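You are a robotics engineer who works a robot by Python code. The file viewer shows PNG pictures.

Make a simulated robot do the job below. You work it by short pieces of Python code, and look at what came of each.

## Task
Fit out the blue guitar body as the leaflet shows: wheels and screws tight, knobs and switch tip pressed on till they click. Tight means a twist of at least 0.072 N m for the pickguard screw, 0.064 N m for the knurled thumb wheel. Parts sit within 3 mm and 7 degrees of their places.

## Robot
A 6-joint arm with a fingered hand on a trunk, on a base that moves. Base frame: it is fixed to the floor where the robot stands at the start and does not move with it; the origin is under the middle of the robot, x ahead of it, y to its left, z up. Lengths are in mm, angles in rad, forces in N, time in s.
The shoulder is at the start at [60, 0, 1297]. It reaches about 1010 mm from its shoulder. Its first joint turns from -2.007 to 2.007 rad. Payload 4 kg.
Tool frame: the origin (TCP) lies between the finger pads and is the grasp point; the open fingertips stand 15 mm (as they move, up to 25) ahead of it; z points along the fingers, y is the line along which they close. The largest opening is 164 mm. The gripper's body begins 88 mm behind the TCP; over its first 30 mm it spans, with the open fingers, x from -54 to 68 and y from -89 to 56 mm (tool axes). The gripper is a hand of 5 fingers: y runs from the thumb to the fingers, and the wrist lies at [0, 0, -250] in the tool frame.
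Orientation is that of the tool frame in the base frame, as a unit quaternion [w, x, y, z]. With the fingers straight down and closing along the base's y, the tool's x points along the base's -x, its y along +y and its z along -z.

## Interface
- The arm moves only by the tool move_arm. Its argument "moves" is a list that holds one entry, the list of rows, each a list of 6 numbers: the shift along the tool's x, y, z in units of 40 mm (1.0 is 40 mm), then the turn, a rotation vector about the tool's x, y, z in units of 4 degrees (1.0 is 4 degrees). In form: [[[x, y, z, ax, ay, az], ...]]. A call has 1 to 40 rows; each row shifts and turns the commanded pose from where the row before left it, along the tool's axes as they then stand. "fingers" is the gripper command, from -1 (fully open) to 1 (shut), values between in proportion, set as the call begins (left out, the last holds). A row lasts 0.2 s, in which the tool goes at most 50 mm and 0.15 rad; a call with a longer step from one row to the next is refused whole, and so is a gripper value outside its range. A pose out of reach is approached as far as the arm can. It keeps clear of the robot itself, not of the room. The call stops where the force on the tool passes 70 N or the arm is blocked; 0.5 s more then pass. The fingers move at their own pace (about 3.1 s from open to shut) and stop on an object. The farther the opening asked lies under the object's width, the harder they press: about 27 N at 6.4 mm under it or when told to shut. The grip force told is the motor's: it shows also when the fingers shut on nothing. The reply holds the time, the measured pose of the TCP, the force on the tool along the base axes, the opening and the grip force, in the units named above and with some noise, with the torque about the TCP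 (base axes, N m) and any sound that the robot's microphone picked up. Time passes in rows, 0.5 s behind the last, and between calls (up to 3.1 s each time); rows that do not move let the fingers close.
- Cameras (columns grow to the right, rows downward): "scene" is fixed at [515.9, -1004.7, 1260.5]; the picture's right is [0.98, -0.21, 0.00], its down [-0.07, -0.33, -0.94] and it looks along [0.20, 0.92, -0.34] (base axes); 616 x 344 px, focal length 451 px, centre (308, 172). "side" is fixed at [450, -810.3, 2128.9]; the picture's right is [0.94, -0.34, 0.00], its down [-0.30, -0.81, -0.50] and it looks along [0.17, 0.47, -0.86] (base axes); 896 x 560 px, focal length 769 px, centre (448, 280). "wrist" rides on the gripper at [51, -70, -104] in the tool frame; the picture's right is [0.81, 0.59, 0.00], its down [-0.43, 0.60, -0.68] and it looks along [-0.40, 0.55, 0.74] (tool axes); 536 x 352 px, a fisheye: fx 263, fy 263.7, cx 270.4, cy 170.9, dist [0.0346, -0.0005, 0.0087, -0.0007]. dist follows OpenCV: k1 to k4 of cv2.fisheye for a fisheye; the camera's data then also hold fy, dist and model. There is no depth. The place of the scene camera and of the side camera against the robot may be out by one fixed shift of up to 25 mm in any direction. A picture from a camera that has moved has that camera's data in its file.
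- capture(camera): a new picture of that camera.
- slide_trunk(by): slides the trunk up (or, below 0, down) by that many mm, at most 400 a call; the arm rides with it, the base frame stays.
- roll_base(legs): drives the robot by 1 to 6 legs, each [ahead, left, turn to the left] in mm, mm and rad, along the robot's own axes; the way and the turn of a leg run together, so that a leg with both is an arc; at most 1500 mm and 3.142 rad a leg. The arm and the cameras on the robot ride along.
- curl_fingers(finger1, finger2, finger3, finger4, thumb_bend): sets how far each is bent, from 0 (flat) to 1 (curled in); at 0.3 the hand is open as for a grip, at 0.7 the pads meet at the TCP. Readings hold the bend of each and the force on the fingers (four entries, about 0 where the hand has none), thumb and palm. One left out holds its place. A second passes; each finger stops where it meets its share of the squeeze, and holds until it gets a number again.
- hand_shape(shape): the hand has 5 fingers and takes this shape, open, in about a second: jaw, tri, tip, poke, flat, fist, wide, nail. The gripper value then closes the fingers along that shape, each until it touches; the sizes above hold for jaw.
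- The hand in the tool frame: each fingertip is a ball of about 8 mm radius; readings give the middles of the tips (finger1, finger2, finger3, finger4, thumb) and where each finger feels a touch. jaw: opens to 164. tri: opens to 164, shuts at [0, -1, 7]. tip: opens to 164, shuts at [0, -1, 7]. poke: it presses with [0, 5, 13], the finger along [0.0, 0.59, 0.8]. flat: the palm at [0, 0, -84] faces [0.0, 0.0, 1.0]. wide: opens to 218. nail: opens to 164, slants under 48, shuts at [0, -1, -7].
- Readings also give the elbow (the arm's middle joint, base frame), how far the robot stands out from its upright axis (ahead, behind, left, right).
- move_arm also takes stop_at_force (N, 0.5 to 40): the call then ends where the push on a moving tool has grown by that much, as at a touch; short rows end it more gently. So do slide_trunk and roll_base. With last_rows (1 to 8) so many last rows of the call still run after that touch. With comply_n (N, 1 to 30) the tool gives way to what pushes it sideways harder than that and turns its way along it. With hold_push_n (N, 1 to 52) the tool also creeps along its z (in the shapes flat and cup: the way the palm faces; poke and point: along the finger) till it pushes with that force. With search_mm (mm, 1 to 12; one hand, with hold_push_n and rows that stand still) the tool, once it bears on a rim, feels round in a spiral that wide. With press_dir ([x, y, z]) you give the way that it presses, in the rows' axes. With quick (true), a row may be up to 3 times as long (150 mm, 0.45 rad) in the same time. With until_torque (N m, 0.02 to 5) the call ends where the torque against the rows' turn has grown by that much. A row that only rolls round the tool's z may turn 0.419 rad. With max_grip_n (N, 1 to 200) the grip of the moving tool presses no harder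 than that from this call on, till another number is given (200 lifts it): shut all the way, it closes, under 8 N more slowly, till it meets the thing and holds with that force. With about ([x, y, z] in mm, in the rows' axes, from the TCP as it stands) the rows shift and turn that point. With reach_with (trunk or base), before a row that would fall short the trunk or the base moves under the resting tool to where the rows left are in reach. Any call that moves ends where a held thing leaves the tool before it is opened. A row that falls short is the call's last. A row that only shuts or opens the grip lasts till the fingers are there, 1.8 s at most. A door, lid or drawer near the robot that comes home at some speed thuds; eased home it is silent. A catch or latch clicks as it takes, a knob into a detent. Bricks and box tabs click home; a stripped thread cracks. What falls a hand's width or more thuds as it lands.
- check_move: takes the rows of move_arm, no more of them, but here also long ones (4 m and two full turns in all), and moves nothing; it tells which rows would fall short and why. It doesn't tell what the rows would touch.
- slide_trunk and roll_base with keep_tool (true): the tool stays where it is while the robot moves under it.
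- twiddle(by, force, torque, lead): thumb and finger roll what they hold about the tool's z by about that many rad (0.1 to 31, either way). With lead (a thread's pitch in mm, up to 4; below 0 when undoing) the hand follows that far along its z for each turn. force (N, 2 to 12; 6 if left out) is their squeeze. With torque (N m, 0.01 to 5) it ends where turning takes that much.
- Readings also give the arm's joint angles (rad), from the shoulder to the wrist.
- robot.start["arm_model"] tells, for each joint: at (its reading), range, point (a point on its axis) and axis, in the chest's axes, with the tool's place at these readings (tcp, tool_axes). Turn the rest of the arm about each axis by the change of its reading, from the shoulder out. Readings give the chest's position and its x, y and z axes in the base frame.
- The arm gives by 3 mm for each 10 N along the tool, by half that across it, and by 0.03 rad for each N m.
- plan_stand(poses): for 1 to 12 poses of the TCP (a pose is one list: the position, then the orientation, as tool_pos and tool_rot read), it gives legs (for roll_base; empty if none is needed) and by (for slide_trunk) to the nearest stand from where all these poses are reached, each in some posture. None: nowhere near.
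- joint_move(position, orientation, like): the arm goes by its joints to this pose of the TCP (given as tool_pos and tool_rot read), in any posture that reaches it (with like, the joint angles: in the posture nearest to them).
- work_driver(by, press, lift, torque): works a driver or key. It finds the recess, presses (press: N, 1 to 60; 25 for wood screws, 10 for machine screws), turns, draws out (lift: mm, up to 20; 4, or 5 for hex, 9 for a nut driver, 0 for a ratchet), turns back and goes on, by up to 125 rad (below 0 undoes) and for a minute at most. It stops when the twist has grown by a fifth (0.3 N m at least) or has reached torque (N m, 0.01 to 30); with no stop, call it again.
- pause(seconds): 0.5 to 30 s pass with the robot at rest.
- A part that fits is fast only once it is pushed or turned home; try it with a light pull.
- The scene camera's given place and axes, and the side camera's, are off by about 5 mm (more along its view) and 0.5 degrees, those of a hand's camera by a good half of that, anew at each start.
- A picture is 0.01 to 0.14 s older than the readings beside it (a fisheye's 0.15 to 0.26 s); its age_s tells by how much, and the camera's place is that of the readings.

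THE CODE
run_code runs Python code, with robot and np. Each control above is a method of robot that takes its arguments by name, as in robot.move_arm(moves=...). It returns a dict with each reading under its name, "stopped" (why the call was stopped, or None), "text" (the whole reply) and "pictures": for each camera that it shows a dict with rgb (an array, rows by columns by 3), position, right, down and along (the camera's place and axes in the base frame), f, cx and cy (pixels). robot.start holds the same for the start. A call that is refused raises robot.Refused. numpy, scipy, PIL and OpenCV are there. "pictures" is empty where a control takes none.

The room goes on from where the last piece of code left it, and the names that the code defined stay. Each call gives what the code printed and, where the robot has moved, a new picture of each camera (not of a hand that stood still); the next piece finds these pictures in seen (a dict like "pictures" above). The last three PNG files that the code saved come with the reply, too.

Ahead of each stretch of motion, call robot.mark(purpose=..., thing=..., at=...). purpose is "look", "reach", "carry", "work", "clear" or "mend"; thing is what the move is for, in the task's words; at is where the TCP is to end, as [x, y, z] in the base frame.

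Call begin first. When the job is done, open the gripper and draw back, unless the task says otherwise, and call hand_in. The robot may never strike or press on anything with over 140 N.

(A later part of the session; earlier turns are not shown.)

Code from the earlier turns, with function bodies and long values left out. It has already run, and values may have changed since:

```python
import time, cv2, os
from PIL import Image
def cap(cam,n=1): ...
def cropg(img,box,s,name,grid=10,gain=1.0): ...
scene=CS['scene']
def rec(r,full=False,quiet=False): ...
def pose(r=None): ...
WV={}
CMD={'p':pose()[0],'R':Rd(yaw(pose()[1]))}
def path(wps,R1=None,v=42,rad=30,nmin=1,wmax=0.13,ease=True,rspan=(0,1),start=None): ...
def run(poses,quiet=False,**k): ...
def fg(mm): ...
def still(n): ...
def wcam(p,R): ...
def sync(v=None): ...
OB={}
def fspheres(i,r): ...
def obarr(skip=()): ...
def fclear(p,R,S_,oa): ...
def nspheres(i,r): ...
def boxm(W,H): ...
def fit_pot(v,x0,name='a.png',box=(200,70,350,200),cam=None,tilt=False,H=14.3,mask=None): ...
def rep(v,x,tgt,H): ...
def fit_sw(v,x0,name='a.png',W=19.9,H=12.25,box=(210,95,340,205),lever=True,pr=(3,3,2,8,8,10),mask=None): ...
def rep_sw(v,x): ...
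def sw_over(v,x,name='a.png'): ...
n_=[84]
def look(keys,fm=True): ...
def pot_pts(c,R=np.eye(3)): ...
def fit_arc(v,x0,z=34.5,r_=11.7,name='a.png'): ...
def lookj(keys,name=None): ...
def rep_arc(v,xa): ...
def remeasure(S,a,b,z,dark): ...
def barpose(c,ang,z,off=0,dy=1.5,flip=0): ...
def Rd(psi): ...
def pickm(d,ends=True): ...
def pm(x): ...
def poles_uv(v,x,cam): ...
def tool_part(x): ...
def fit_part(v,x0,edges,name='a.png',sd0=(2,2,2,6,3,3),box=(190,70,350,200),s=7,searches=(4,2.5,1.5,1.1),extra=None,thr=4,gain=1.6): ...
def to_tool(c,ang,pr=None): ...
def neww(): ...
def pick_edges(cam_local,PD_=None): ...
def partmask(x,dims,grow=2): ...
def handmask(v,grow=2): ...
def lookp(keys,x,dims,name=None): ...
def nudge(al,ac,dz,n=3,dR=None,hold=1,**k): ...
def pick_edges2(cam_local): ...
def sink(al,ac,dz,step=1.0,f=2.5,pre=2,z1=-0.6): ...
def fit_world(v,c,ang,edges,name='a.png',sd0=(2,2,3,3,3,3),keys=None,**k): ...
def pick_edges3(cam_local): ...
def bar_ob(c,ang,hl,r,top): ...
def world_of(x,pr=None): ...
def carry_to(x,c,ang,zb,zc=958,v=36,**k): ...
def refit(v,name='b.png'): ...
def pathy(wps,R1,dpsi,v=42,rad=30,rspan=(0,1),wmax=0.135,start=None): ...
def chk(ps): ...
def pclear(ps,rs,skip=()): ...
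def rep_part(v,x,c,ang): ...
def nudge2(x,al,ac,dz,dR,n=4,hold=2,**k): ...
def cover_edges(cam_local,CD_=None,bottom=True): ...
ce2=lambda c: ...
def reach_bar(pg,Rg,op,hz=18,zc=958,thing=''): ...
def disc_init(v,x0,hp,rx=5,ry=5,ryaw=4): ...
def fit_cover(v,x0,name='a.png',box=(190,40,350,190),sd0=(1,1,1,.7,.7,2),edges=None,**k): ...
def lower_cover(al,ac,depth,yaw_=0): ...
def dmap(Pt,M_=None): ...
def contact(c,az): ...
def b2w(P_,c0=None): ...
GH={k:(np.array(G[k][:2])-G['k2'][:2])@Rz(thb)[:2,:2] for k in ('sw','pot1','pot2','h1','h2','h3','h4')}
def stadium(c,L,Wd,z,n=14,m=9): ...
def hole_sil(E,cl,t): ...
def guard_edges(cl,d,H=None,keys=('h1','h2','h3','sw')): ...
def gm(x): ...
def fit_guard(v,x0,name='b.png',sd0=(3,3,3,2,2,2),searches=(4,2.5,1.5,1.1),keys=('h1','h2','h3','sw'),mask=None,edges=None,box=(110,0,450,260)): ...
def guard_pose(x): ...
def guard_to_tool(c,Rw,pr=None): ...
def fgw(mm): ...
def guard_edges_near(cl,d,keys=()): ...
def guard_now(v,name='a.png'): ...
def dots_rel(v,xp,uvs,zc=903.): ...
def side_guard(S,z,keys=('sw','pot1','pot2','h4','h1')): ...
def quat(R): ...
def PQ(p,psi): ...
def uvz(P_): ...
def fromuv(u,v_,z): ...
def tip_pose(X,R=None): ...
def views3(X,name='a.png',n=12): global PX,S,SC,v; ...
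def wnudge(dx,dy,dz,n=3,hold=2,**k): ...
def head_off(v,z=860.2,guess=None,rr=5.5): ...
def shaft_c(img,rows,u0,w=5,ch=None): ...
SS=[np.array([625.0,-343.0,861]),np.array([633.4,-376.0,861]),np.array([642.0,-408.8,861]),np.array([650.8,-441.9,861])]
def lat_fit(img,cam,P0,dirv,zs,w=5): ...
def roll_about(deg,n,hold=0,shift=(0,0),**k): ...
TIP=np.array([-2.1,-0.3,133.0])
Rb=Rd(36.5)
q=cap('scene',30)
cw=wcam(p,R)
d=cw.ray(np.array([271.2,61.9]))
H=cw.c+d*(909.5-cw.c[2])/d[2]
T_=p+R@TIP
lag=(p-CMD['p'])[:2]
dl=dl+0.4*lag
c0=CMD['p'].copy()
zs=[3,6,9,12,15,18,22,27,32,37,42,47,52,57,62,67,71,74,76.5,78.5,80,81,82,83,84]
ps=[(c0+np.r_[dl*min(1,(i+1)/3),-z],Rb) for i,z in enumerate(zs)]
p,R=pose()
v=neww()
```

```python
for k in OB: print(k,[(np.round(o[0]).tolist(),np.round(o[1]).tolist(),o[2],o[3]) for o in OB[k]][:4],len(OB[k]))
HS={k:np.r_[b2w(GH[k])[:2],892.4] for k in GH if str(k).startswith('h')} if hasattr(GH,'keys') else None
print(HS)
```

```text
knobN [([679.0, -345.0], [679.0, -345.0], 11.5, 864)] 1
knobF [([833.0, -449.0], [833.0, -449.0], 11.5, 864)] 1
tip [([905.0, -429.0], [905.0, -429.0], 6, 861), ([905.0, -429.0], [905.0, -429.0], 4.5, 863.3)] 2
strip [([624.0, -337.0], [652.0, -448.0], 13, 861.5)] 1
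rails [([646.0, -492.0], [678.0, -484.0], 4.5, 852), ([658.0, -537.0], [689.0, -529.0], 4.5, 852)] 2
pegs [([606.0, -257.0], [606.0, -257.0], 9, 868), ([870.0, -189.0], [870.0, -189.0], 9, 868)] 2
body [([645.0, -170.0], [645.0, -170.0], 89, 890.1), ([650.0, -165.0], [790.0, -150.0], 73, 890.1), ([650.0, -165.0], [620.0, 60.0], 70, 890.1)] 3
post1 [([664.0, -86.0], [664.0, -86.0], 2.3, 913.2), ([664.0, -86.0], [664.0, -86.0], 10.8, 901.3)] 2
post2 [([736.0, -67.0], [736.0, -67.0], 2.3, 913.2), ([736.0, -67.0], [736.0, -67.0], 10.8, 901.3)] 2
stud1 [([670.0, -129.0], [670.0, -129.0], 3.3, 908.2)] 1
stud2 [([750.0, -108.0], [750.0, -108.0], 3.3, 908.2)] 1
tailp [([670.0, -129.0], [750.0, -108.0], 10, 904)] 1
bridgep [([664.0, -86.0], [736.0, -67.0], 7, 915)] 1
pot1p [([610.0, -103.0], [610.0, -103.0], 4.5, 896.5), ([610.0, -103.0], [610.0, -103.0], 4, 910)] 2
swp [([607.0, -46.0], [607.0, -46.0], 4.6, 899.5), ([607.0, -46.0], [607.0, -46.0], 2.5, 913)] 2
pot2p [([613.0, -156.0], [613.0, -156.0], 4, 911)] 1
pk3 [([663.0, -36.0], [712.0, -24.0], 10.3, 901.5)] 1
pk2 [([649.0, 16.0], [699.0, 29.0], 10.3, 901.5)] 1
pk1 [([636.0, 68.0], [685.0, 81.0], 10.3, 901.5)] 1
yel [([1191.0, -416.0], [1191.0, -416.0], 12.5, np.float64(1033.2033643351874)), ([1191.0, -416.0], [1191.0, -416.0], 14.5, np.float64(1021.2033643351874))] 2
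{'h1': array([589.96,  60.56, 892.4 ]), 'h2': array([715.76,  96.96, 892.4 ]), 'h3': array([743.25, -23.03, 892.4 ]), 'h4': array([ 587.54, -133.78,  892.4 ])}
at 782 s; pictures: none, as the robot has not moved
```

```python
for k in ('pk1','pk2','pk3'):
    a,b,r_,t=OB[k][0]; e=(b-a)/np.linalg.norm(b-a); OB[k]=[(a-e*1,b+e*1,12.5,903.)]
def nclear(p,psi,r_open,skip,spare=(121,112,103,96)):
    oa=obarr(skip); R_=Rd(psi)
    a=min(fclear(p,R_,nspheres(i,r_open),oa) for i in (4,1,2))
    b=min(fclear(p,R_,np.vstack([fspheres(i,r_) for r_ in spare]),oa) for i in (0,3))
    return a,b
for psi in range(-200,61,10):
    s='%4d '%psi
    for X in (SS[0],SS[3]):
        a,b=nclear(np.r_[X[:2],858.5],psi,18,('strip',)); s+='| %5.1f %5.1f %-6s'%(a[0],b[0],b[1][:6])
    for k in HS:
        a,b=nclear(np.r_[HS[k][:2],898],psi,18,('body',)); s+='| %s %5.1f %-5s %5.1f %-6s'%(k,a[0],a[1][:5],b[0],b[1][:6])
    print(s)
```

```text
-200 |  20.5  17.7 knobN |   9.2  42.5 knobF | h1  18.9 pk1     0.9 pk1   | h2  -5.6 pk1    58.6 pk1   | h3  -3.4 pk3    -8.0 pk2   | h4  -2.4 pot1p  -8.4 tailp 
-190 |  18.3  19.6 knobN |   9.5  48.0 knobF | h1  21.4 pk2   -14.1 pk1   | h2  -5.6 pk1    48.4 pk1   | h3   0.3 pk3   -16.6 pk2   | h4   1.1 pot2p -13.8 tailp 
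-180 |  18.7  24.7 knobN |  10.2  61.7 knobF | h1  16.5 pk2   -11.4 pk1   | h2  -4.1 pk1    36.0 pk1   | h3  -2.4 bridg -12.8 pk2   | h4  -4.7 pot2p   2.2 tailp 
-170 |  17.0  32.2 knobN |  11.9  54.8 knobN | h1  13.6 pk2     4.2 pk1   | h2  -0.5 pk1    22.1 pk1   | h3  -7.8 bridg   3.6 pk2   | h4 -10.4 pot2p -13.8 bridge
-160 |  10.6  25.7 body  |  11.3  39.1 knobN | h1  11.0 pk1    19.9 pk1   | h2   3.3 pk1     7.2 pk1   | h3  -8.6 bridg  -5.2 pk3   | h4  -8.5 pot2p  -9.6 post1 
-150 |   4.9   5.9 body  |  10.0  22.7 knobN | h1   5.3 pk1    33.7 pk1   | h2   6.8 pk1    -6.9 pk1   | h3  -8.6 bridg  -9.0 pk3   | h4  -2.8 pot2p  -5.6 pk3   
-140 |   0.5 -13.9 body  |   9.4   6.2 knobN | h1  -0.3 pk1    45.9 pk1   | h2   9.9 pk1   -11.3 pk1   | h3  -4.9 bridg   1.1 pk3   | h4   2.9 pot2p  -4.8 pk3   
-130 |  -1.4 -25.6 body  |   9.2 -10.0 knobN | h1  -3.0 pk1    55.9 pk1   | h2  10.5 pk1    -0.6 pk1   | h3  -0.9 pk3    -8.3 post1 | h4   7.1 pot2p   2.2 swp   
-120 |  -0.5 -32.9 body  |   9.4 -11.7 knobN | h1  -3.9 pk1    63.8 pk1   | h2   7.4 pk1    -5.8 pk2   | h3  -4.3 pk3   -13.2 bridge| h4   2.2 pot2p  -9.8 swp   
-110 |   3.0 -32.9 body  |  10.0   4.4 knobN | h1  -3.8 pk1    68.2 swp   | h2   4.1 pk1   -16.6 pk2   | h3  -5.6 pk3    -2.0 tailp | h4  -3.5 pot2p   4.3 swp   
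-100 |   8.3 -25.6 body  |  11.4  21.0 knobN | h1  -2.7 pk1    52.0 swp   | h2   0.3 pk1   -12.6 pk2   | h3  -6.5 pk3    -9.8 tailp | h4  -9.3 pot2p  19.7 swp   
 -90 |  11.9 -15.5 body  |  14.6  24.5 rails | h1   1.3 pk1    35.5 swp   | h2  -3.6 pk1    -3.8 pk2   | h3  -6.5 pk3   -15.0 tailp | h4  -9.6 pot2p  35.2 swp   
 -80 |   6.0   4.3 body  |  19.2   8.3 rails | h1   6.6 pk1    18.7 swp   | h2  -5.5 pk1    -6.2 pk3   | h3  -6.5 pk3   -14.1 tailp | h4  -6.7 pot1p  34.6 pegs  
 -70 |   1.2  21.9 pegs  |  24.5  -5.1 rails | h1   0.7 pk1     1.5 swp   | h2  -5.6 pk1    -6.2 pk3   | h3  -5.7 pk3   -10.5 tailp | h4 -10.0 pot1p  26.2 pegs  
 -60 |  -1.2  23.7 rails |  29.4  -5.1 rails | h1  -2.9 pk1    -6.8 swp   | h2  -5.6 pk1     7.6 pk3   | h3  -4.6 pk3    -4.2 tailp | h4  -5.0 pot1p  25.1 pegs  
 -50 |  -0.9  24.6 rails |  26.4  -5.1 rails | h1  -3.8 pk1    10.3 pk3   | h2  -5.6 pk1    26.6 pk3   | h3  -1.2 pk3   -13.0 pk2   | h4   1.6 pot1p  31.3 pegs  
 -40 |   2.1  33.0 rails |  21.1   1.8 rails | h1  -3.8 pk1    -6.2 pk3   | h2  -4.8 pk1    41.2 pk1   | h3  -0.1 bridg -16.3 pk2   | h4   7.3 pot1p  43.2 pegs  
 -30 |   7.1  46.1 knobN |  16.1  18.0 rails | h1  -3.0 pk1    -6.2 pk3   | h2  -2.1 pk1    27.9 pk1   | h3  -5.8 bridg  -3.3 pk2   | h4   7.0 pot1p  42.4 pot2p 
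 -20 |  13.2  37.1 knobN |  12.3  33.9 rails | h1   0.2 pk1    -4.7 pk2   | h2   1.8 pk1    13.1 pk1   | h3  -8.6 bridg  -0.5 pk3   | h4   1.2 pot1p  42.0 pot2p 
 -10 |  19.7  28.9 knobN |  10.4  43.9 rails | h1   5.9 pk1   -14.2 pk2   | h2   5.5 pk1    -1.5 pk1   | h3  -8.8 bridg  -9.4 pk3   | h4  -5.4 pot1p  29.6 tailp 
   0 |  25.4  22.3 knobN |   9.6  51.3 rails | h1  11.5 pk1   -14.3 pk2   | h2   8.7 pk1   -11.3 pk1   | h3  -7.9 bridg  -3.8 pk3   | h4 -10.0 pot1p  15.7 tailp 
  10 |  22.9  18.3 knobN |   9.2  44.2 knobF | h1  16.5 pk1    -4.0 pk2   | h2  11.7 pk1    -6.0 pk1   | h3  -0.4 bridg  -1.7 post1 | h4  -6.3 pot1p   1.0 tailp 
  20 |  19.3  18.0 knobN |   9.3  43.5 knobF | h1  20.3 pk1    -5.5 pk1   | h2   8.7 pk1     1.0 pk2   | h3  -3.1 pk3   -16.1 bridge| h4   0.2 pot1p -13.9 tailp 
  30 |  18.2  21.3 knobN |   9.7  49.2 rails | h1  19.2 pk2   -16.6 pk1   | h2   5.6 pk1   -12.8 pk2   | h3  -5.5 pk3    -6.5 bridge| h4  -1.2 pot2p  -7.8 tailp 
  40 |  19.6  27.5 knobN |  10.6  42.0 rails | h1  15.1 pk2    -5.6 pk1   | h2   1.8 pk1   -16.2 pk2   | h3  -6.3 pk3    -7.2 tailp | h4  -7.0 pot2p  -3.5 bridge
  50 |  14.4  35.5 knobN |  13.1  30.9 rails | h1  13.1 pk2    10.6 pk1   | h2  -2.1 pk1    -7.5 pk2   | h3  -6.5 pk3   -13.8 tailp | h4 -11.5 pot2p -15.7 bridge
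  60 |   8.2  17.7 body  |  17.2  14.8 rails | h1   8.8 pk1    25.6 swp   | h2  -4.8 pk1    -4.5 pk3   | h3  -6.5 pk3   -16.2 tailp | h4  -6.2 pot2p  -3.9 post1
at 782 s; pictures: none, as the robot has not moved
```

```python
c0=CMD['p'].copy()
ps=pathy([np.r_[c0[:2],1115],[1080,-370,1118],[875,-490,1100]],Rd(14.4),14.4-36.5,rad=18,rspan=(.45,1))
print([np.round(q[0]).tolist() for q in ps[:9]])
r=run(ps)
robot.mark(purpose='reach',thing='pickguard screw 1',at=[625.0,-343.0,880.0])
r=robot.roll_base(legs=[[-196.7,197.0,0]]); rec(r); sync(); print(r['robot x, y, heading'])
```

```text
[[1136.0, -352.0, 989.0], [1136.0, -352.0, 1018.0], [1136.0, -352.0, 1058.0], [1136.0, -352.0, 1097.0], [1109.0, -361.0, 1116.0], [1072.0, -375.0, 1117.0], [1038.0, -395.0, 1114.0], [1004.0, -414.0, 1111.0], [970.0, -434.0, 1108.0]]
{'t': 784.8, 'tool_pos': [874.3, -489.3, 1102.6], 'tool_rot': [-0.001, -0.125, 0.992, 0.001], 'wrist_force': [0.3, 0.4, -0.2], 'wrist_torque': [-0.04, -0.02, 0.02], 'finger_gap': 61.5, 'finger_force': 0.1, 'stopped': None}
   >> ["joints allow a turn about the tool's z of: [5.236, -0.698]"]
   err [-0.7  0.7  2.6] [ 0.1   0.13 -0.04] tips [[36.7, -10.9, 6.9], [21.7, 32.0, 6.0], [-23.3, 30.6, 7.7], [-36.3, -11.5, 5.9], [-0.4, -40.7, 6.7]] ff [0.1, 0.1, 0.1, 0.0, 0.1, 0.0]
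{'t': 787.0, 'tool_pos': [633.6, -348.0, 1102.4], 'tool_rot': [-0.002, -0.126, 0.992, 0.001], 'wrist_force': [0.1, 0.5, -0.4], 'wrist_torque': [0.01, -0.01, -0.01], 'finger_gap': 61.5, 'finger_force': 0.1, 'stopped': None}
[137.6, -154.0, 0.24]
at 787 s; pictures: scene, wrist, side
```

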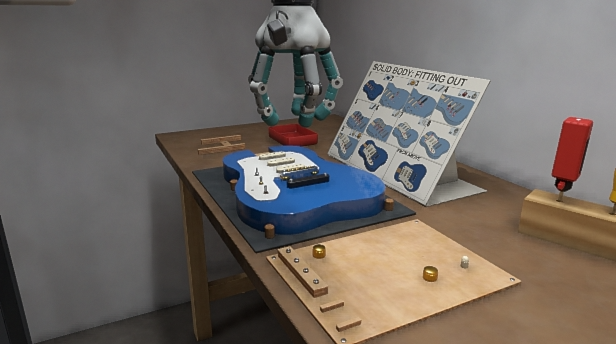

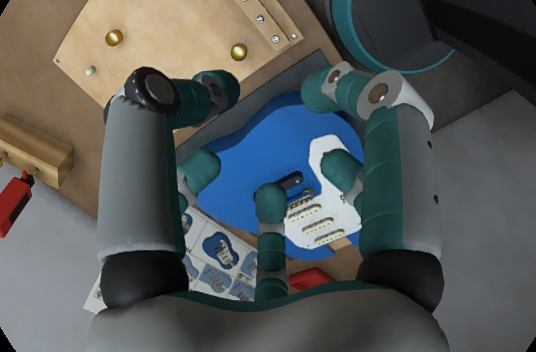

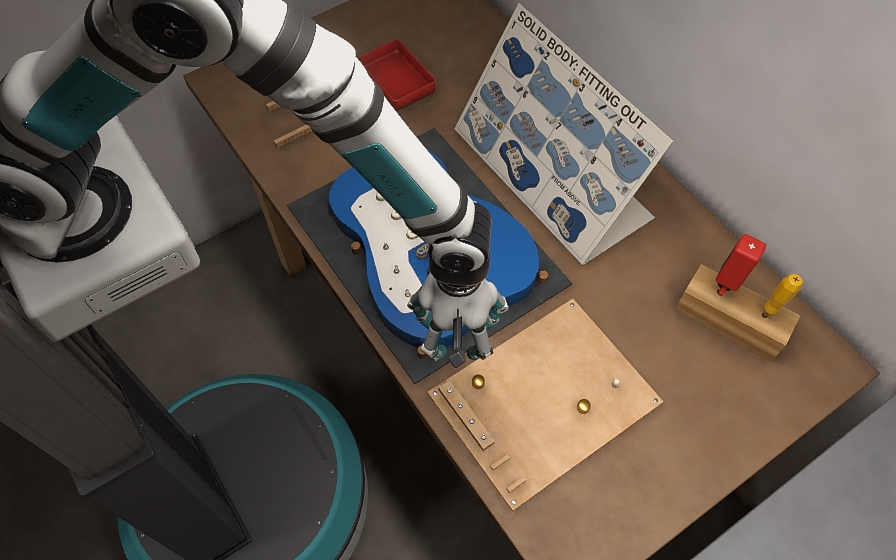

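```python
r=robot.slide_trunk(by=-140); rec(r); sync()
r=robot.hand_shape(shape='nail'); rec(r); sync()
R1=Rd(14.4); tgt=np.array([625.5,-343.0,872.0])
ps=path([tgt+[0,0,30],tgt],R1,v=12,nmin=15)
print(len(ps))
r=run(ps+[ps[-1]],fingers=fg(20),max_grip_n=200)
v=neww()
Image.fromarray(np.clip(WV[v]['f32']*1.2,0,255).astype(np.uint8)).resize((1072,704),Image.BICUBIC).save('a.png')
```

```text
{'t': 789.3, 'tool_pos': [632.5, -347.6, 962.8], 'tool_rot': [-0.002, -0.126, 0.992, 0.001], 'wrist_force': [-0.4, 0.4, 0.4], 'wrist_torque': [0.01, 0.04, 0.01], 'finger_gap': 61.5, 'finger_force': 0.1, 'stopped': None}
{'t': 790.2, 'tool_pos': [632.5, -347.5, 962.4], 'tool_rot': [-0.002, -0.126, 0.992, 0.001], 'wrist_force': [-0.8, -0.1, -0.9], 'wrist_torque': [0.01, 0.0, 0.01], 'finger_gap': 158.4, 'finger_force': 0.2, 'stopped': None}
15
{'t': 793.6, 'tool_pos': [626.3, -345.1, 871.9], 'tool_rot': [0.001, -0.126, 0.992, 0.001], 'wrist_force': [-0.8, 1.1, -0.1], 'wrist_torque': [-0.04, -0.02, 0.01], 'finger_gap': 19.5, 'finger_force': 0.1, 'stopped': None}
   >> ["joints allow a turn about the tool's z of: [5.236, -0.698]"]
   err [ 0.8 -2.1 -0.1] [ 0.13 -0.1   0.08] tips [[113.4, -36.2, -11.5], [10.6, 14.0, -6.4], [-11.2, 13.6, -7.2], [-112.2, -36.7, -10.3], [0.1, -18.4, -7.7]] ff [0.1, 0.0, 0.0, 0.0, 0.0, 0.0]
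at 794 s; pictures: scene, wrist, side, a.png
```

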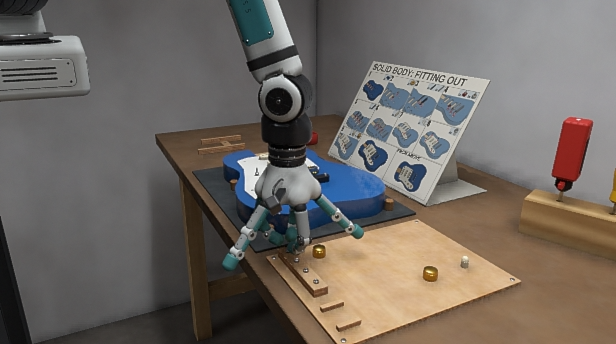

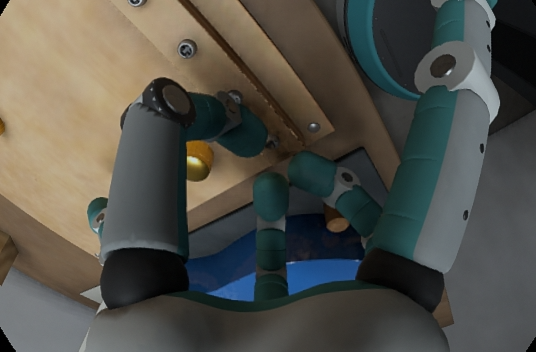

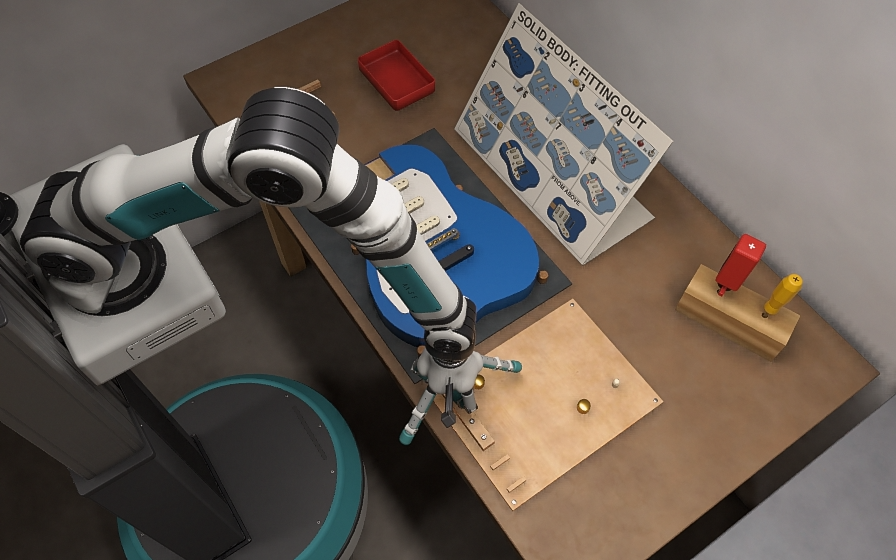

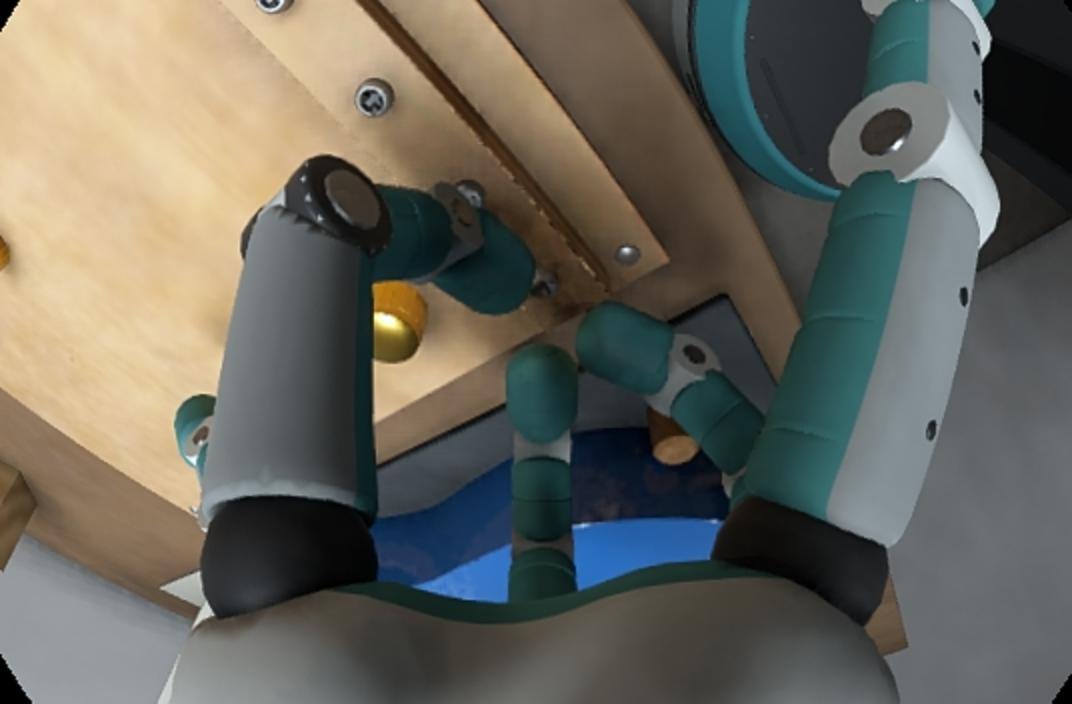

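```python
p,R=pose(); cw=wcam(p,R)
im=cropg(WV[v]['f32'],(250,120,310,180),14,None,grid=5,gain=2.0)
def drawc(im,box,s,cam,X,r,col=(0,255,0)):
    pts=np.array([cam.proj(np.array(X)+r*np.array([np.cos(a),np.sin(a),0])) for a in np.linspace(0,2*np.pi,40)])
    for q in (pts-np.array(box[:2])+.5)*s: cv2.circle(im,(int(q[0]),int(q[1])),1,col,-1)
def hit(cam,uv,z):
    d=cam.ray(np.array(uv,float)); return cam.c+d*(z-cam.c[2])/d[2]
drawc(im,(250,120),14,cw,[625,-343,861.4],3.7); drawc(im,(250,120),14,cw,[625,-343,858.5],4.4,(255,0,0))
im2=cropg(WV[v]['f32'],(172,34,202,64),14,None,grid=5,gain=1.3)
drawc(im2,(172,34),14,cw,SS[2]+[0,0,.4],3.7); drawc(im2,(172,34),14,cw,SS[2]-[0,0,2.5],4.4,(255,0,0))
Image.fromarray(np.hstack([im,np.pad(im2,((0,420),(0,0),(0,0)))])).save('a.png')
```

```text
at 794 s; pictures: a.png
```

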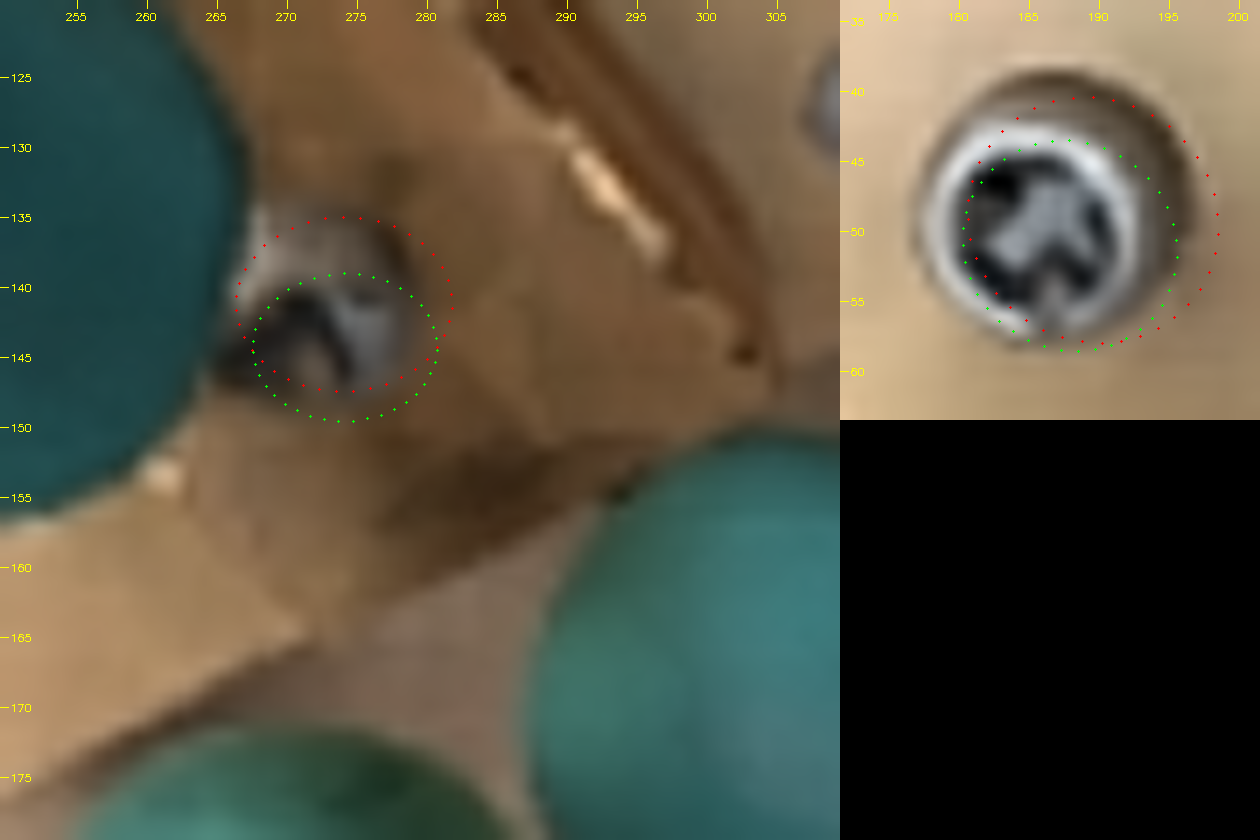

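```python
X1=hit(cw,[272.3,143.7],861.4); X3=hit(cw,[185.3,49.7],861.4); print(X1,X3,X3-SS[2], 'tcp',p,'cmd',CMD['p'])
want=X1[:2]-(R@np.array([0,-0.7,0]))[:2]
dl=want-p[:2]+0.5*(p-CMD['p'])[:2]; print(dl)
c0=CMD['p'].copy(); zs=[2,4,6,8,9.5,10.7,11.7,12.5,13.3,14.1,14.9,15.7,16.5]
ps=[(c0+np.r_[dl*min(1,(i+1)/3),-z],R1) for i,z in enumerate(zs)]
r=run(ps,fingers=fg(16.8),stop_at_force=2.5); print(r.get('touch'))
v=neww(); p,R=pose(); cw=wcam(p,R)
im=cropg(WV[v]['f32'],(235,120,315,190),12,None,grid=5,gain=2.0); drawc(im,(235,120),12,cw,np.r_[p[:2]+(R@[0,-.7,0])[:2],861.4],3.8)
Image.fromarray(im).save('a.png')
```

```text
[ 625.78 -343.85  861.4 ] [ 642.77 -409.98  861.4 ] [ 0.77 -1.18  0.4 ] tcp [ 626.3 -345.1  871.9] cmd [ 625.5 -343.   872. ]
[-0.29  0.88]
{'t': 795.9, 'tool_pos': [624.9, -343.5, 861.5], 'tool_rot': [0.001, -0.126, 0.992, 0.001], 'wrist_force': [-0.1, 0.3, 1.5], 'wrist_torque': [-0.02, 0.0, -0.01], 'finger_gap': 16.5, 'finger_force': 0.0, 'stopped': "stopped in row 9: the force on the tool changed by as much as was asked; the commanded pose now lies on the row's line, as far along as the tool got"}
   >> ["joints allow a turn about the tool's z of: [5.236, -0.698]", "stopped in row 9: the force on the tool changed by as much as was asked; the commanded pose now lies on the row's line, as far along as the tool got"]
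   err [0. 0. 0.] [ 0.13 -0.1   0.08] tips [[113.4, -36.2, -11.5], [8.6, 13.5, -6.5], [-10.3, 13.7, -7.4], [-110.4, -36.4, -7.7], [-0.1, -15.9, -8.1]] ff [0.1, 0.1, 0.2, 0.1, 0.0, 0.0]
None
at 796 s; pictures: scene, wrist, side, a.png
```

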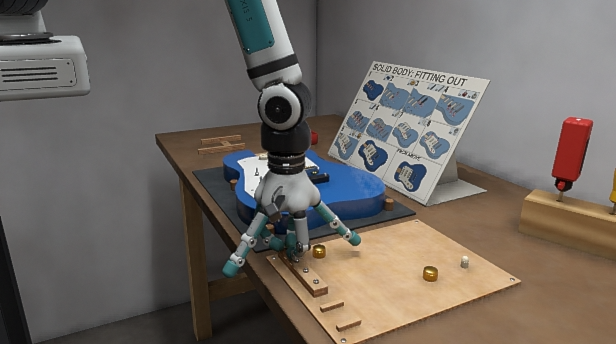

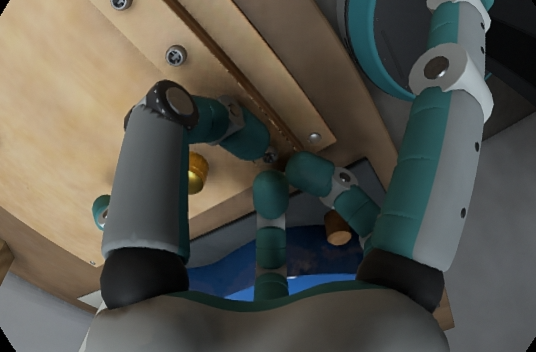

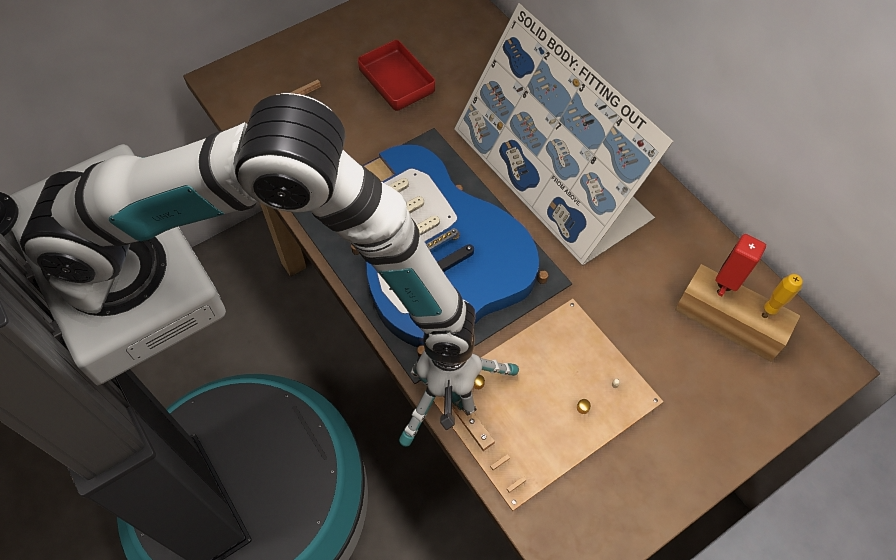

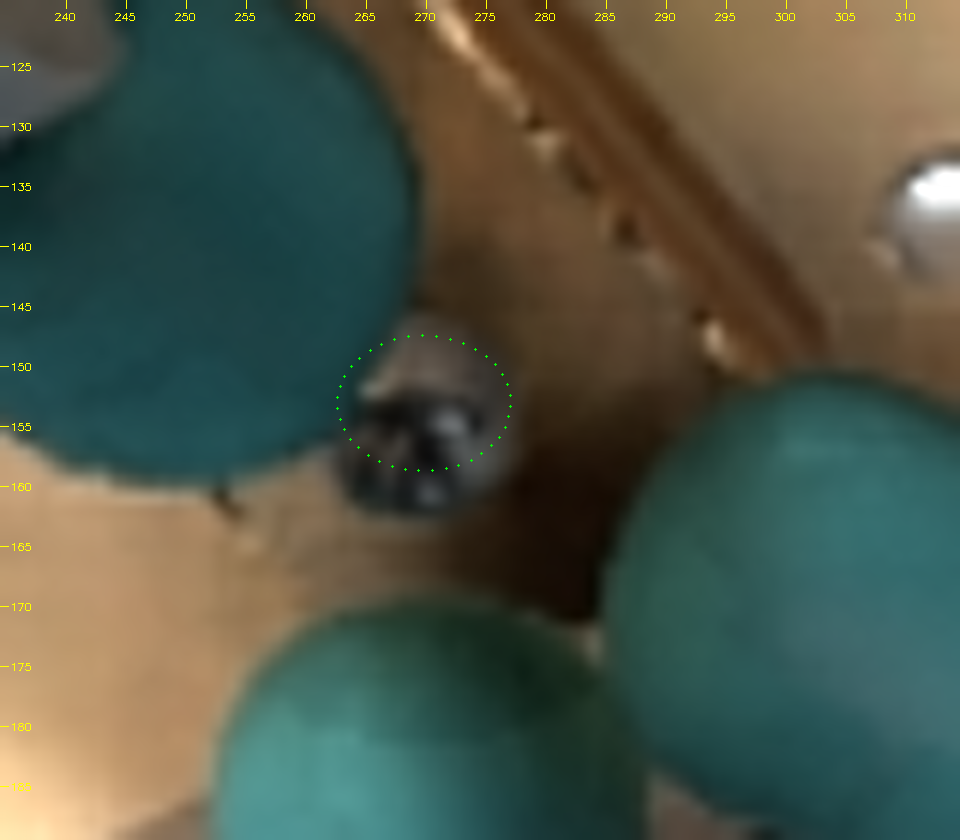

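```python
im=np.hstack([cropg(WV[v]['f32'],(161,41,191,71),14,None,grid=5,gain=1.3),cropg(WV[v]['f32'],(299,123,329,153),14,None,grid=5,gain=1.3),cropg(WV['w%d'%(n_[0]-1)]['f32'],(299,112,329,142),14,None,grid=5,gain=1.3)])
Image.fromarray(im).save('a.png')
for z in (860,861.4,863,864.5):
    c1=wcam(*WV['w%d'%(n_[0]-1)]['pose'])
    print(z,hit(c1,[272.3,143.7],z),hit(cw,[269.3,157.2],z),hit(c1,[185.3,49.7],z),hit(cw,[175,56.3],z))
```

```text
860 [ 626.16 -342.87  860.  ] [ 626.8  -340.68  860.  ] [ 643.34 -409.79  860.  ] [ 643.39 -409.16  860.  ]
861.4 [ 625.78 -343.85  861.4 ] [ 626.36 -341.76  861.4 ] [ 642.77 -409.98  861.4 ] [ 642.74 -409.36  861.4 ]
863 [ 625.35 -344.96  863.  ] [ 625.86 -342.99  863.  ] [ 642.11 -410.21  863.  ] [ 641.99 -409.59  863.  ]
864.5 [ 624.95 -346.01  864.5 ] [ 625.39 -344.14  864.5 ] [ 641.49 -410.42  864.5 ] [ 641.3  -409.81  864.5 ]
at 796 s; pictures: a.png
```

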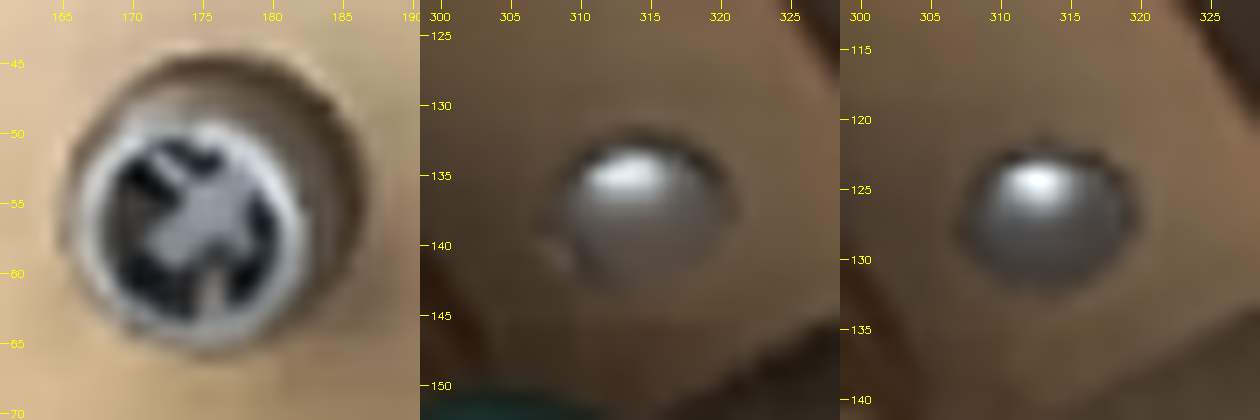

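```python
c0=CMD['p'].copy()
ps=[(c0+np.array([0.6,1.3,0])*f,R1) for f in (.5,1,1)]
r=run(ps,hold_push_n=3); print(r.get('touch'))
r=run(still(6),fingers=1,max_grip_n=5,hold_push_n=3); print(r.get('touch'))
v=neww(); p,R=pose(); cw=wcam(p,R)
im=cropg(WV[v]['f32'],(235,120,315,190),12,None,grid=5,gain=2.0)
Image.fromarray(im).save('a.png')
```

```text
{'t': 797.0, 'tool_pos': [627.5, -342.1, 860.1], 'tool_rot': [0.001, -0.126, 0.992, 0.001], 'wrist_force': [-0.7, 0.3, 5.3], 'wrist_torque': [-0.04, 0.03, 0.05], 'finger_gap': 16.9, 'finger_force': 0.0, 'stopped': None}
   >> ['touch: [-, [8.5, 13.1, 0.5], [-9.3, 13.8, 0.5], -, [-0.1, -24.6, -1.9]]', "joints allow a turn about the tool's z of: [5.236, -0.698]"]
   err [0. 0. 0.] [ 0.13 -0.1   0.08] tips [[113.4, -36.2, -11.5], [8.8, 13.5, -8.0], [-9.1, 13.2, -8.1], [-110.4, -36.4, -7.7], [-0.1, -15.9, -8.1]] ff [0.0, 2.0, 1.4, 0.0, 1.8, 0.1]
[None, [8.5, 13.1, 0.5], [-9.3, 13.8, 0.5], None, [-0.1, -24.6, -1.9]]
{'t': 798.7, 'tool_pos': [626.6, -342.7, 859.3], 'tool_rot': [0.001, -0.126, 0.992, 0.0], 'wrist_force': [2.1, -1.2, 2.7], 'wrist_torque': [0.0, 0.01, 0.02], 'finger_gap': 3.7, 'finger_force': 5.1, 'stopped': None}
   >> ['mean force: [0.24, -0.22, 3.37]', 'touch: [-, [6.0, 3.8, -1.7], [1.4, 4.9, -3.4], -, [1.7, -4.4, -1.6]]', "joints allow a turn about the tool's z of: [5.236, -0.698]"]
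   err [0. 0. 0.] [ 0.01 -0.11  0.08] tips [[100.6, -33.2, -0.6], [7.2, 8.3, -6.7], [-5.7, 5.4, -7.7], [-103.1, -33.3, -2.3], [-0.1, -9.9, -6.4]] ff [0.1, 5.2, 1.7, 0.0, 6.3, 0.0]
[None, [6.0, 3.8, -1.7], [1.4, 4.9, -3.4], None, [1.7, -4.4, -1.6]]
at 799 s; pictures: scene, wrist, side, a.png
```

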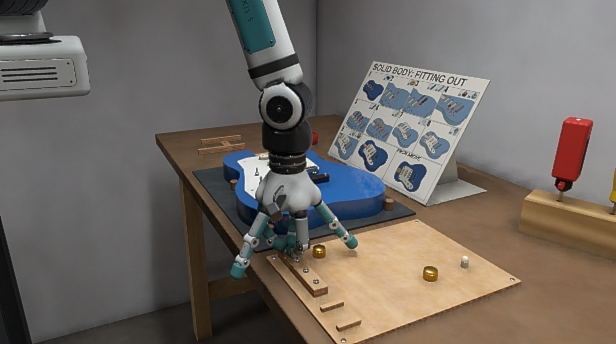

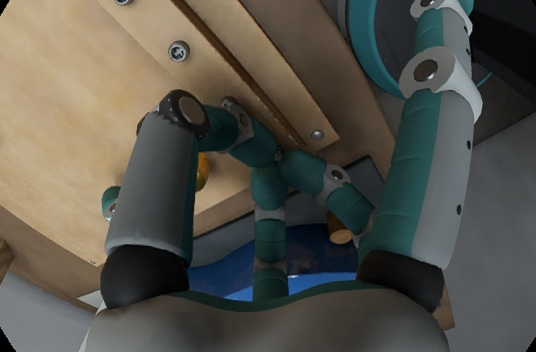

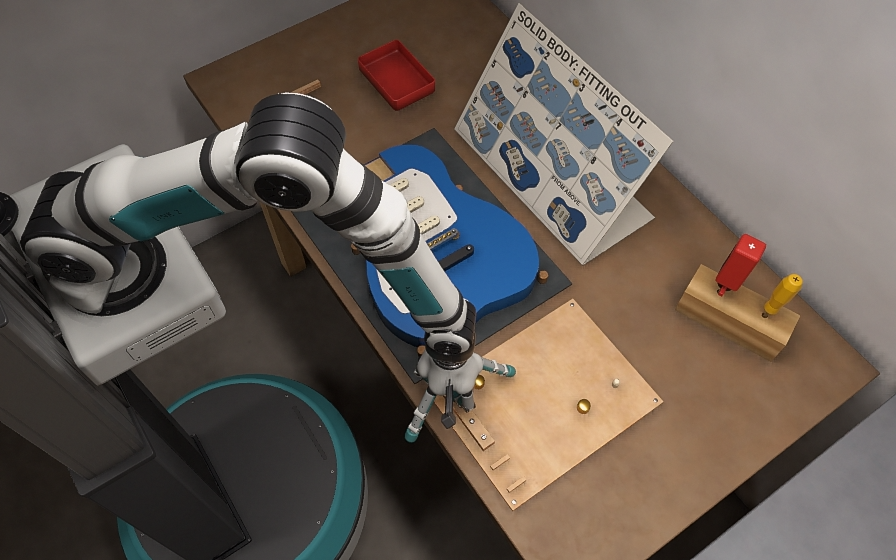

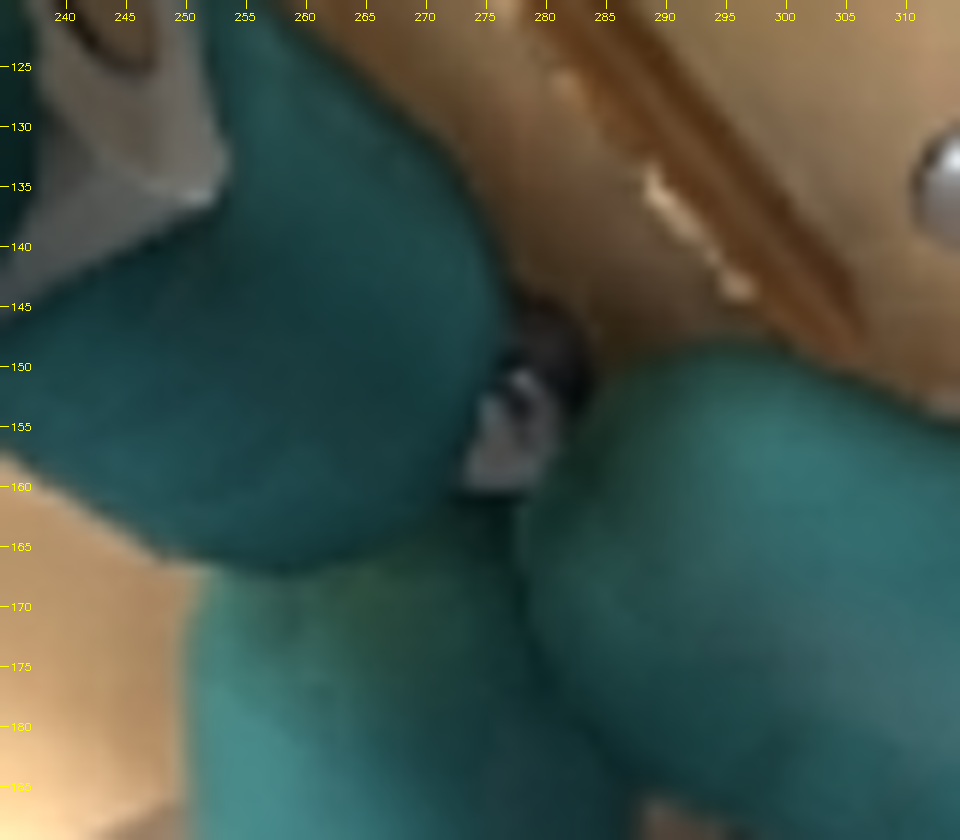

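```python
c0=CMD['p'].copy()
ps=[(c0+np.array([-1.6,-0.2,0])*f,R1) for f in (.5,1,1)]
r=run(ps,hold_push_n=2.5); print(r.get('touch'))
```

```text
{'t': 799.5, 'tool_pos': [625.6, -342.2, 861.1], 'tool_rot': [0.001, -0.126, 0.992, 0.0], 'wrist_force': [4.2, -0.7, 2.7], 'wrist_torque': [-0.04, 0.03, -0.01], 'finger_gap': 3.8, 'finger_force': 4.9, 'stopped': None}
   >> ['touch: [-, [4.9, 4.5, -2.9], [0.9, 4.1, -4.2], -, [2.3, -4.8, -2.3]]', "joints allow a turn about the tool's z of: [5.236, -0.698]"]
   err [0. 0. 0.] [ 0.01 -0.11  0.08] tips [[94.4, -31.1, 3.8], [6.6, 8.9, -6.7], [-5.7, 5.4, -7.7], [-102.1, -33.0, -1.9], [-0.1, -9.9, -6.4]] ff [0.1, 4.0, 2.2, 0.1, 6.7, 0.1]
[None, [4.9, 4.5, -2.9], [0.9, 4.1, -4.2], None, [2.3, -4.8, -2.3]]
at 799 s; pictures: scene, wrist, side
```

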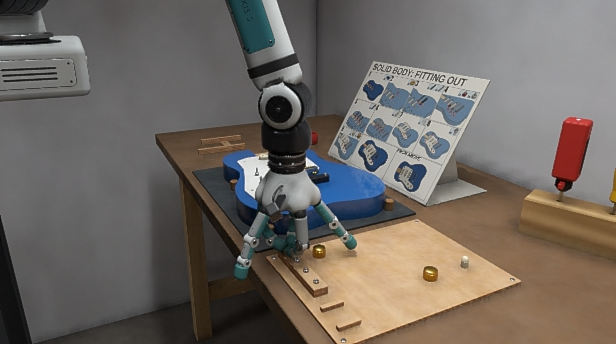

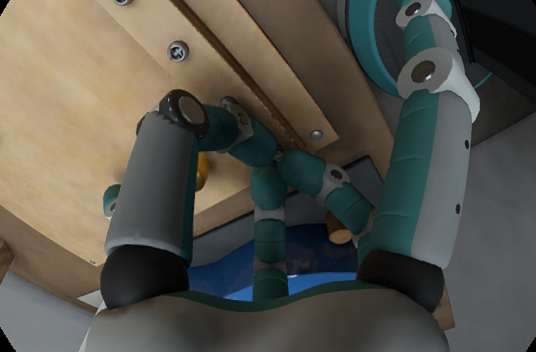

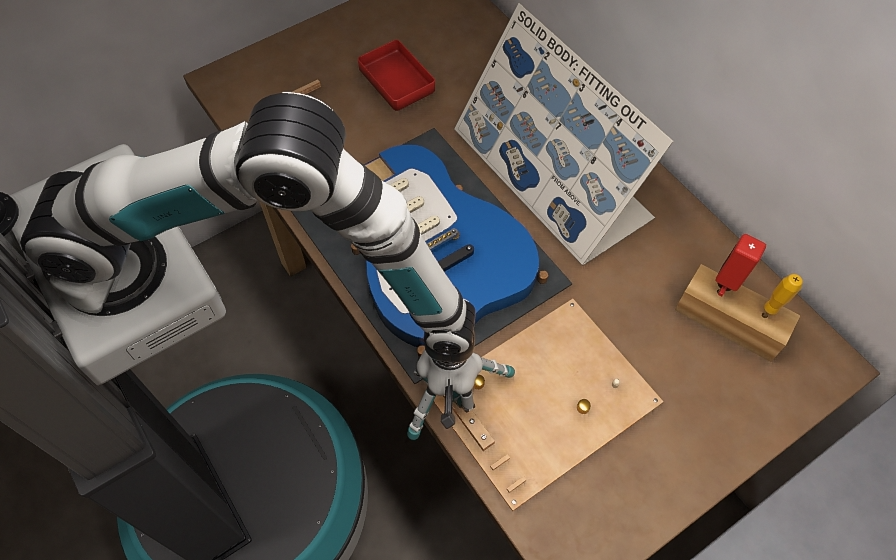

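```python
c0=CMD['p'].copy()
ps=[(c0+np.array([1.4*min(1,(i+1)/2),0.1,z]),R1) for i,z in enumerate((0.3,1.5,4,8,13,19,25,30,33,33))]
robot.mark(purpose='carry',thing='pickguard screw 1',at=list(map(float,HS['h1']+[0,0,8])))
r=run(ps); print(r.get('touch'))
p,R=pose()
v=neww(); SC=cap('scene',12); S=cap('side',12)
uv=scene.proj(p).astype(int)
Image.fromarray(np.hstack([cropg(WV[v]['f32'],(245,115,305,175),10,None,grid=5,gain=1.8),cropg(SC['f32'],(uv[0]-20,uv[1]-12,uv[0]+20,uv[1]+28),15,None,grid=5,gain=1.5)])).save('a.png')
```

```text
{'t': 801.6, 'tool_pos': [625.0, -341.2, 893.0], 'tool_rot': [0.001, -0.126, 0.992, 0.0], 'wrist_force': [0.3, -0.7, -0.5], 'wrist_torque': [-0.02, -0.03, -0.02], 'finger_gap': 3.2, 'finger_force': 4.8, 'stopped': None}
   >> ['touch: [-, [6.0, 3.1, -1.0], [0.3, 4.4, -2.3], -, [3.4, -5.1, -0.3]]', "joints allow a turn about the tool's z of: [5.236, -0.698]"]
   err [-2.   0.9 -1.1] [ 0.01 -0.11  0.08] tips [[94.4, -31.1, 3.8], [6.3, 8.0, -7.4], [-5.7, 5.4, -7.7], [-102.1, -33.0, -1.9], [-0.1, -9.9, -6.4]] ff [0.1, 3.5, 1.7, 0.1, 4.3, 0.0]
[None, [6.0, 3.1, -1.0], [0.3, 4.4, -2.3], None, [3.4, -5.1, -0.3]]
at 802 s; pictures: scene, wrist, side, a.png
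```

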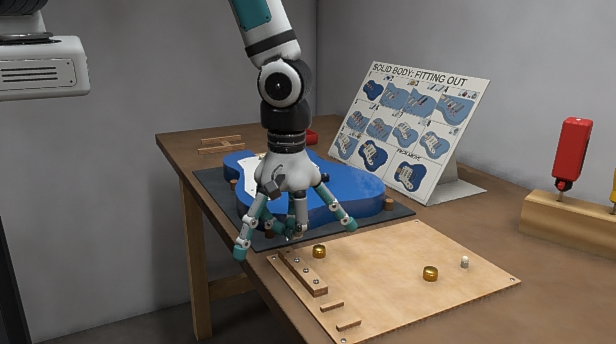

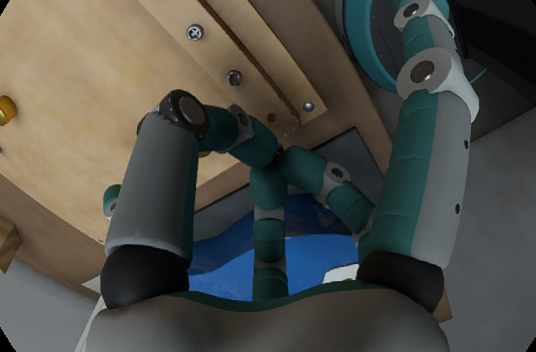

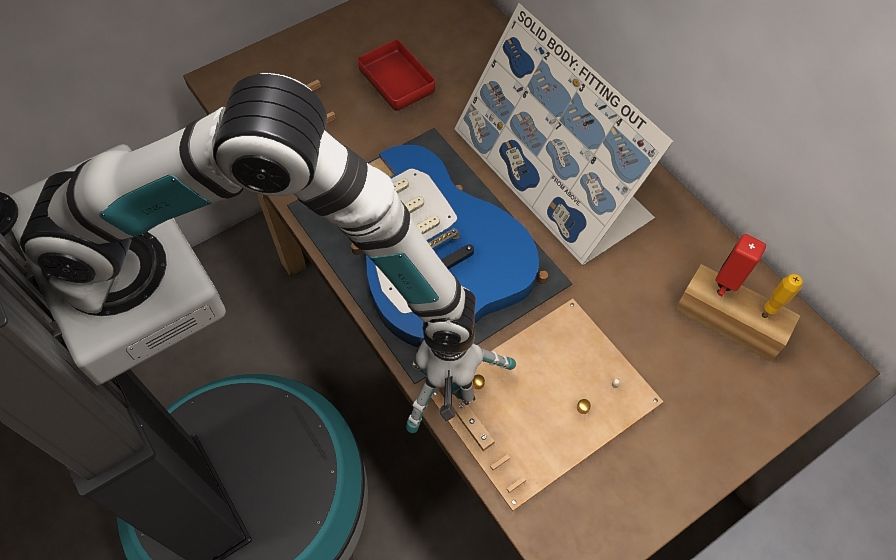

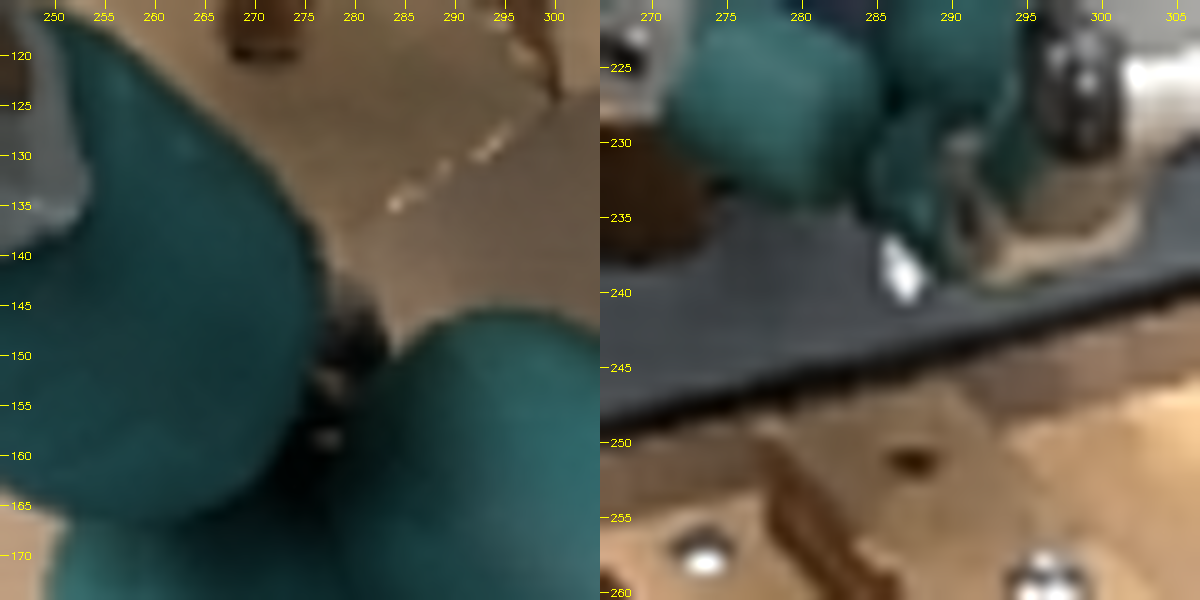

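```python
SC=cap('scene',40); v=neww(); cw=wcam(p,R)
a=cropg(SC['f32'],(277,226,297,246),30,None,grid=2,gain=1.0)
b=cropg(WV[v]['f32'],(264,126,294,166),15,None,grid=5,gain=2.5)
for z in (0,3,8,14):
    q=(scene.proj(p+R@[2.7,-.3,z])-[277,226]+.5)*30; cv2.circle(a,tuple(q.astype(int)),3,(255,0,0),-1)
    q=(cw.proj(p+R@[2.7,-.3,z])-[264,126]+.5)*15; cv2.circle(b,tuple(q.astype(int)),3,(255,0,0),-1)
Image.fromarray(np.hstack([a,b])).save('a.png')
print('hole pred in scene',scene.proj(np.array([625,-343,858.3])), 'hole by wrist',hit(cw,[271,117.5],858.3))
```

```text
hole pred in scene [287.8  252.17] hole by wrist [ 624.21 -342.57  858.3 ]
at 802 s; pictures: a.png
```

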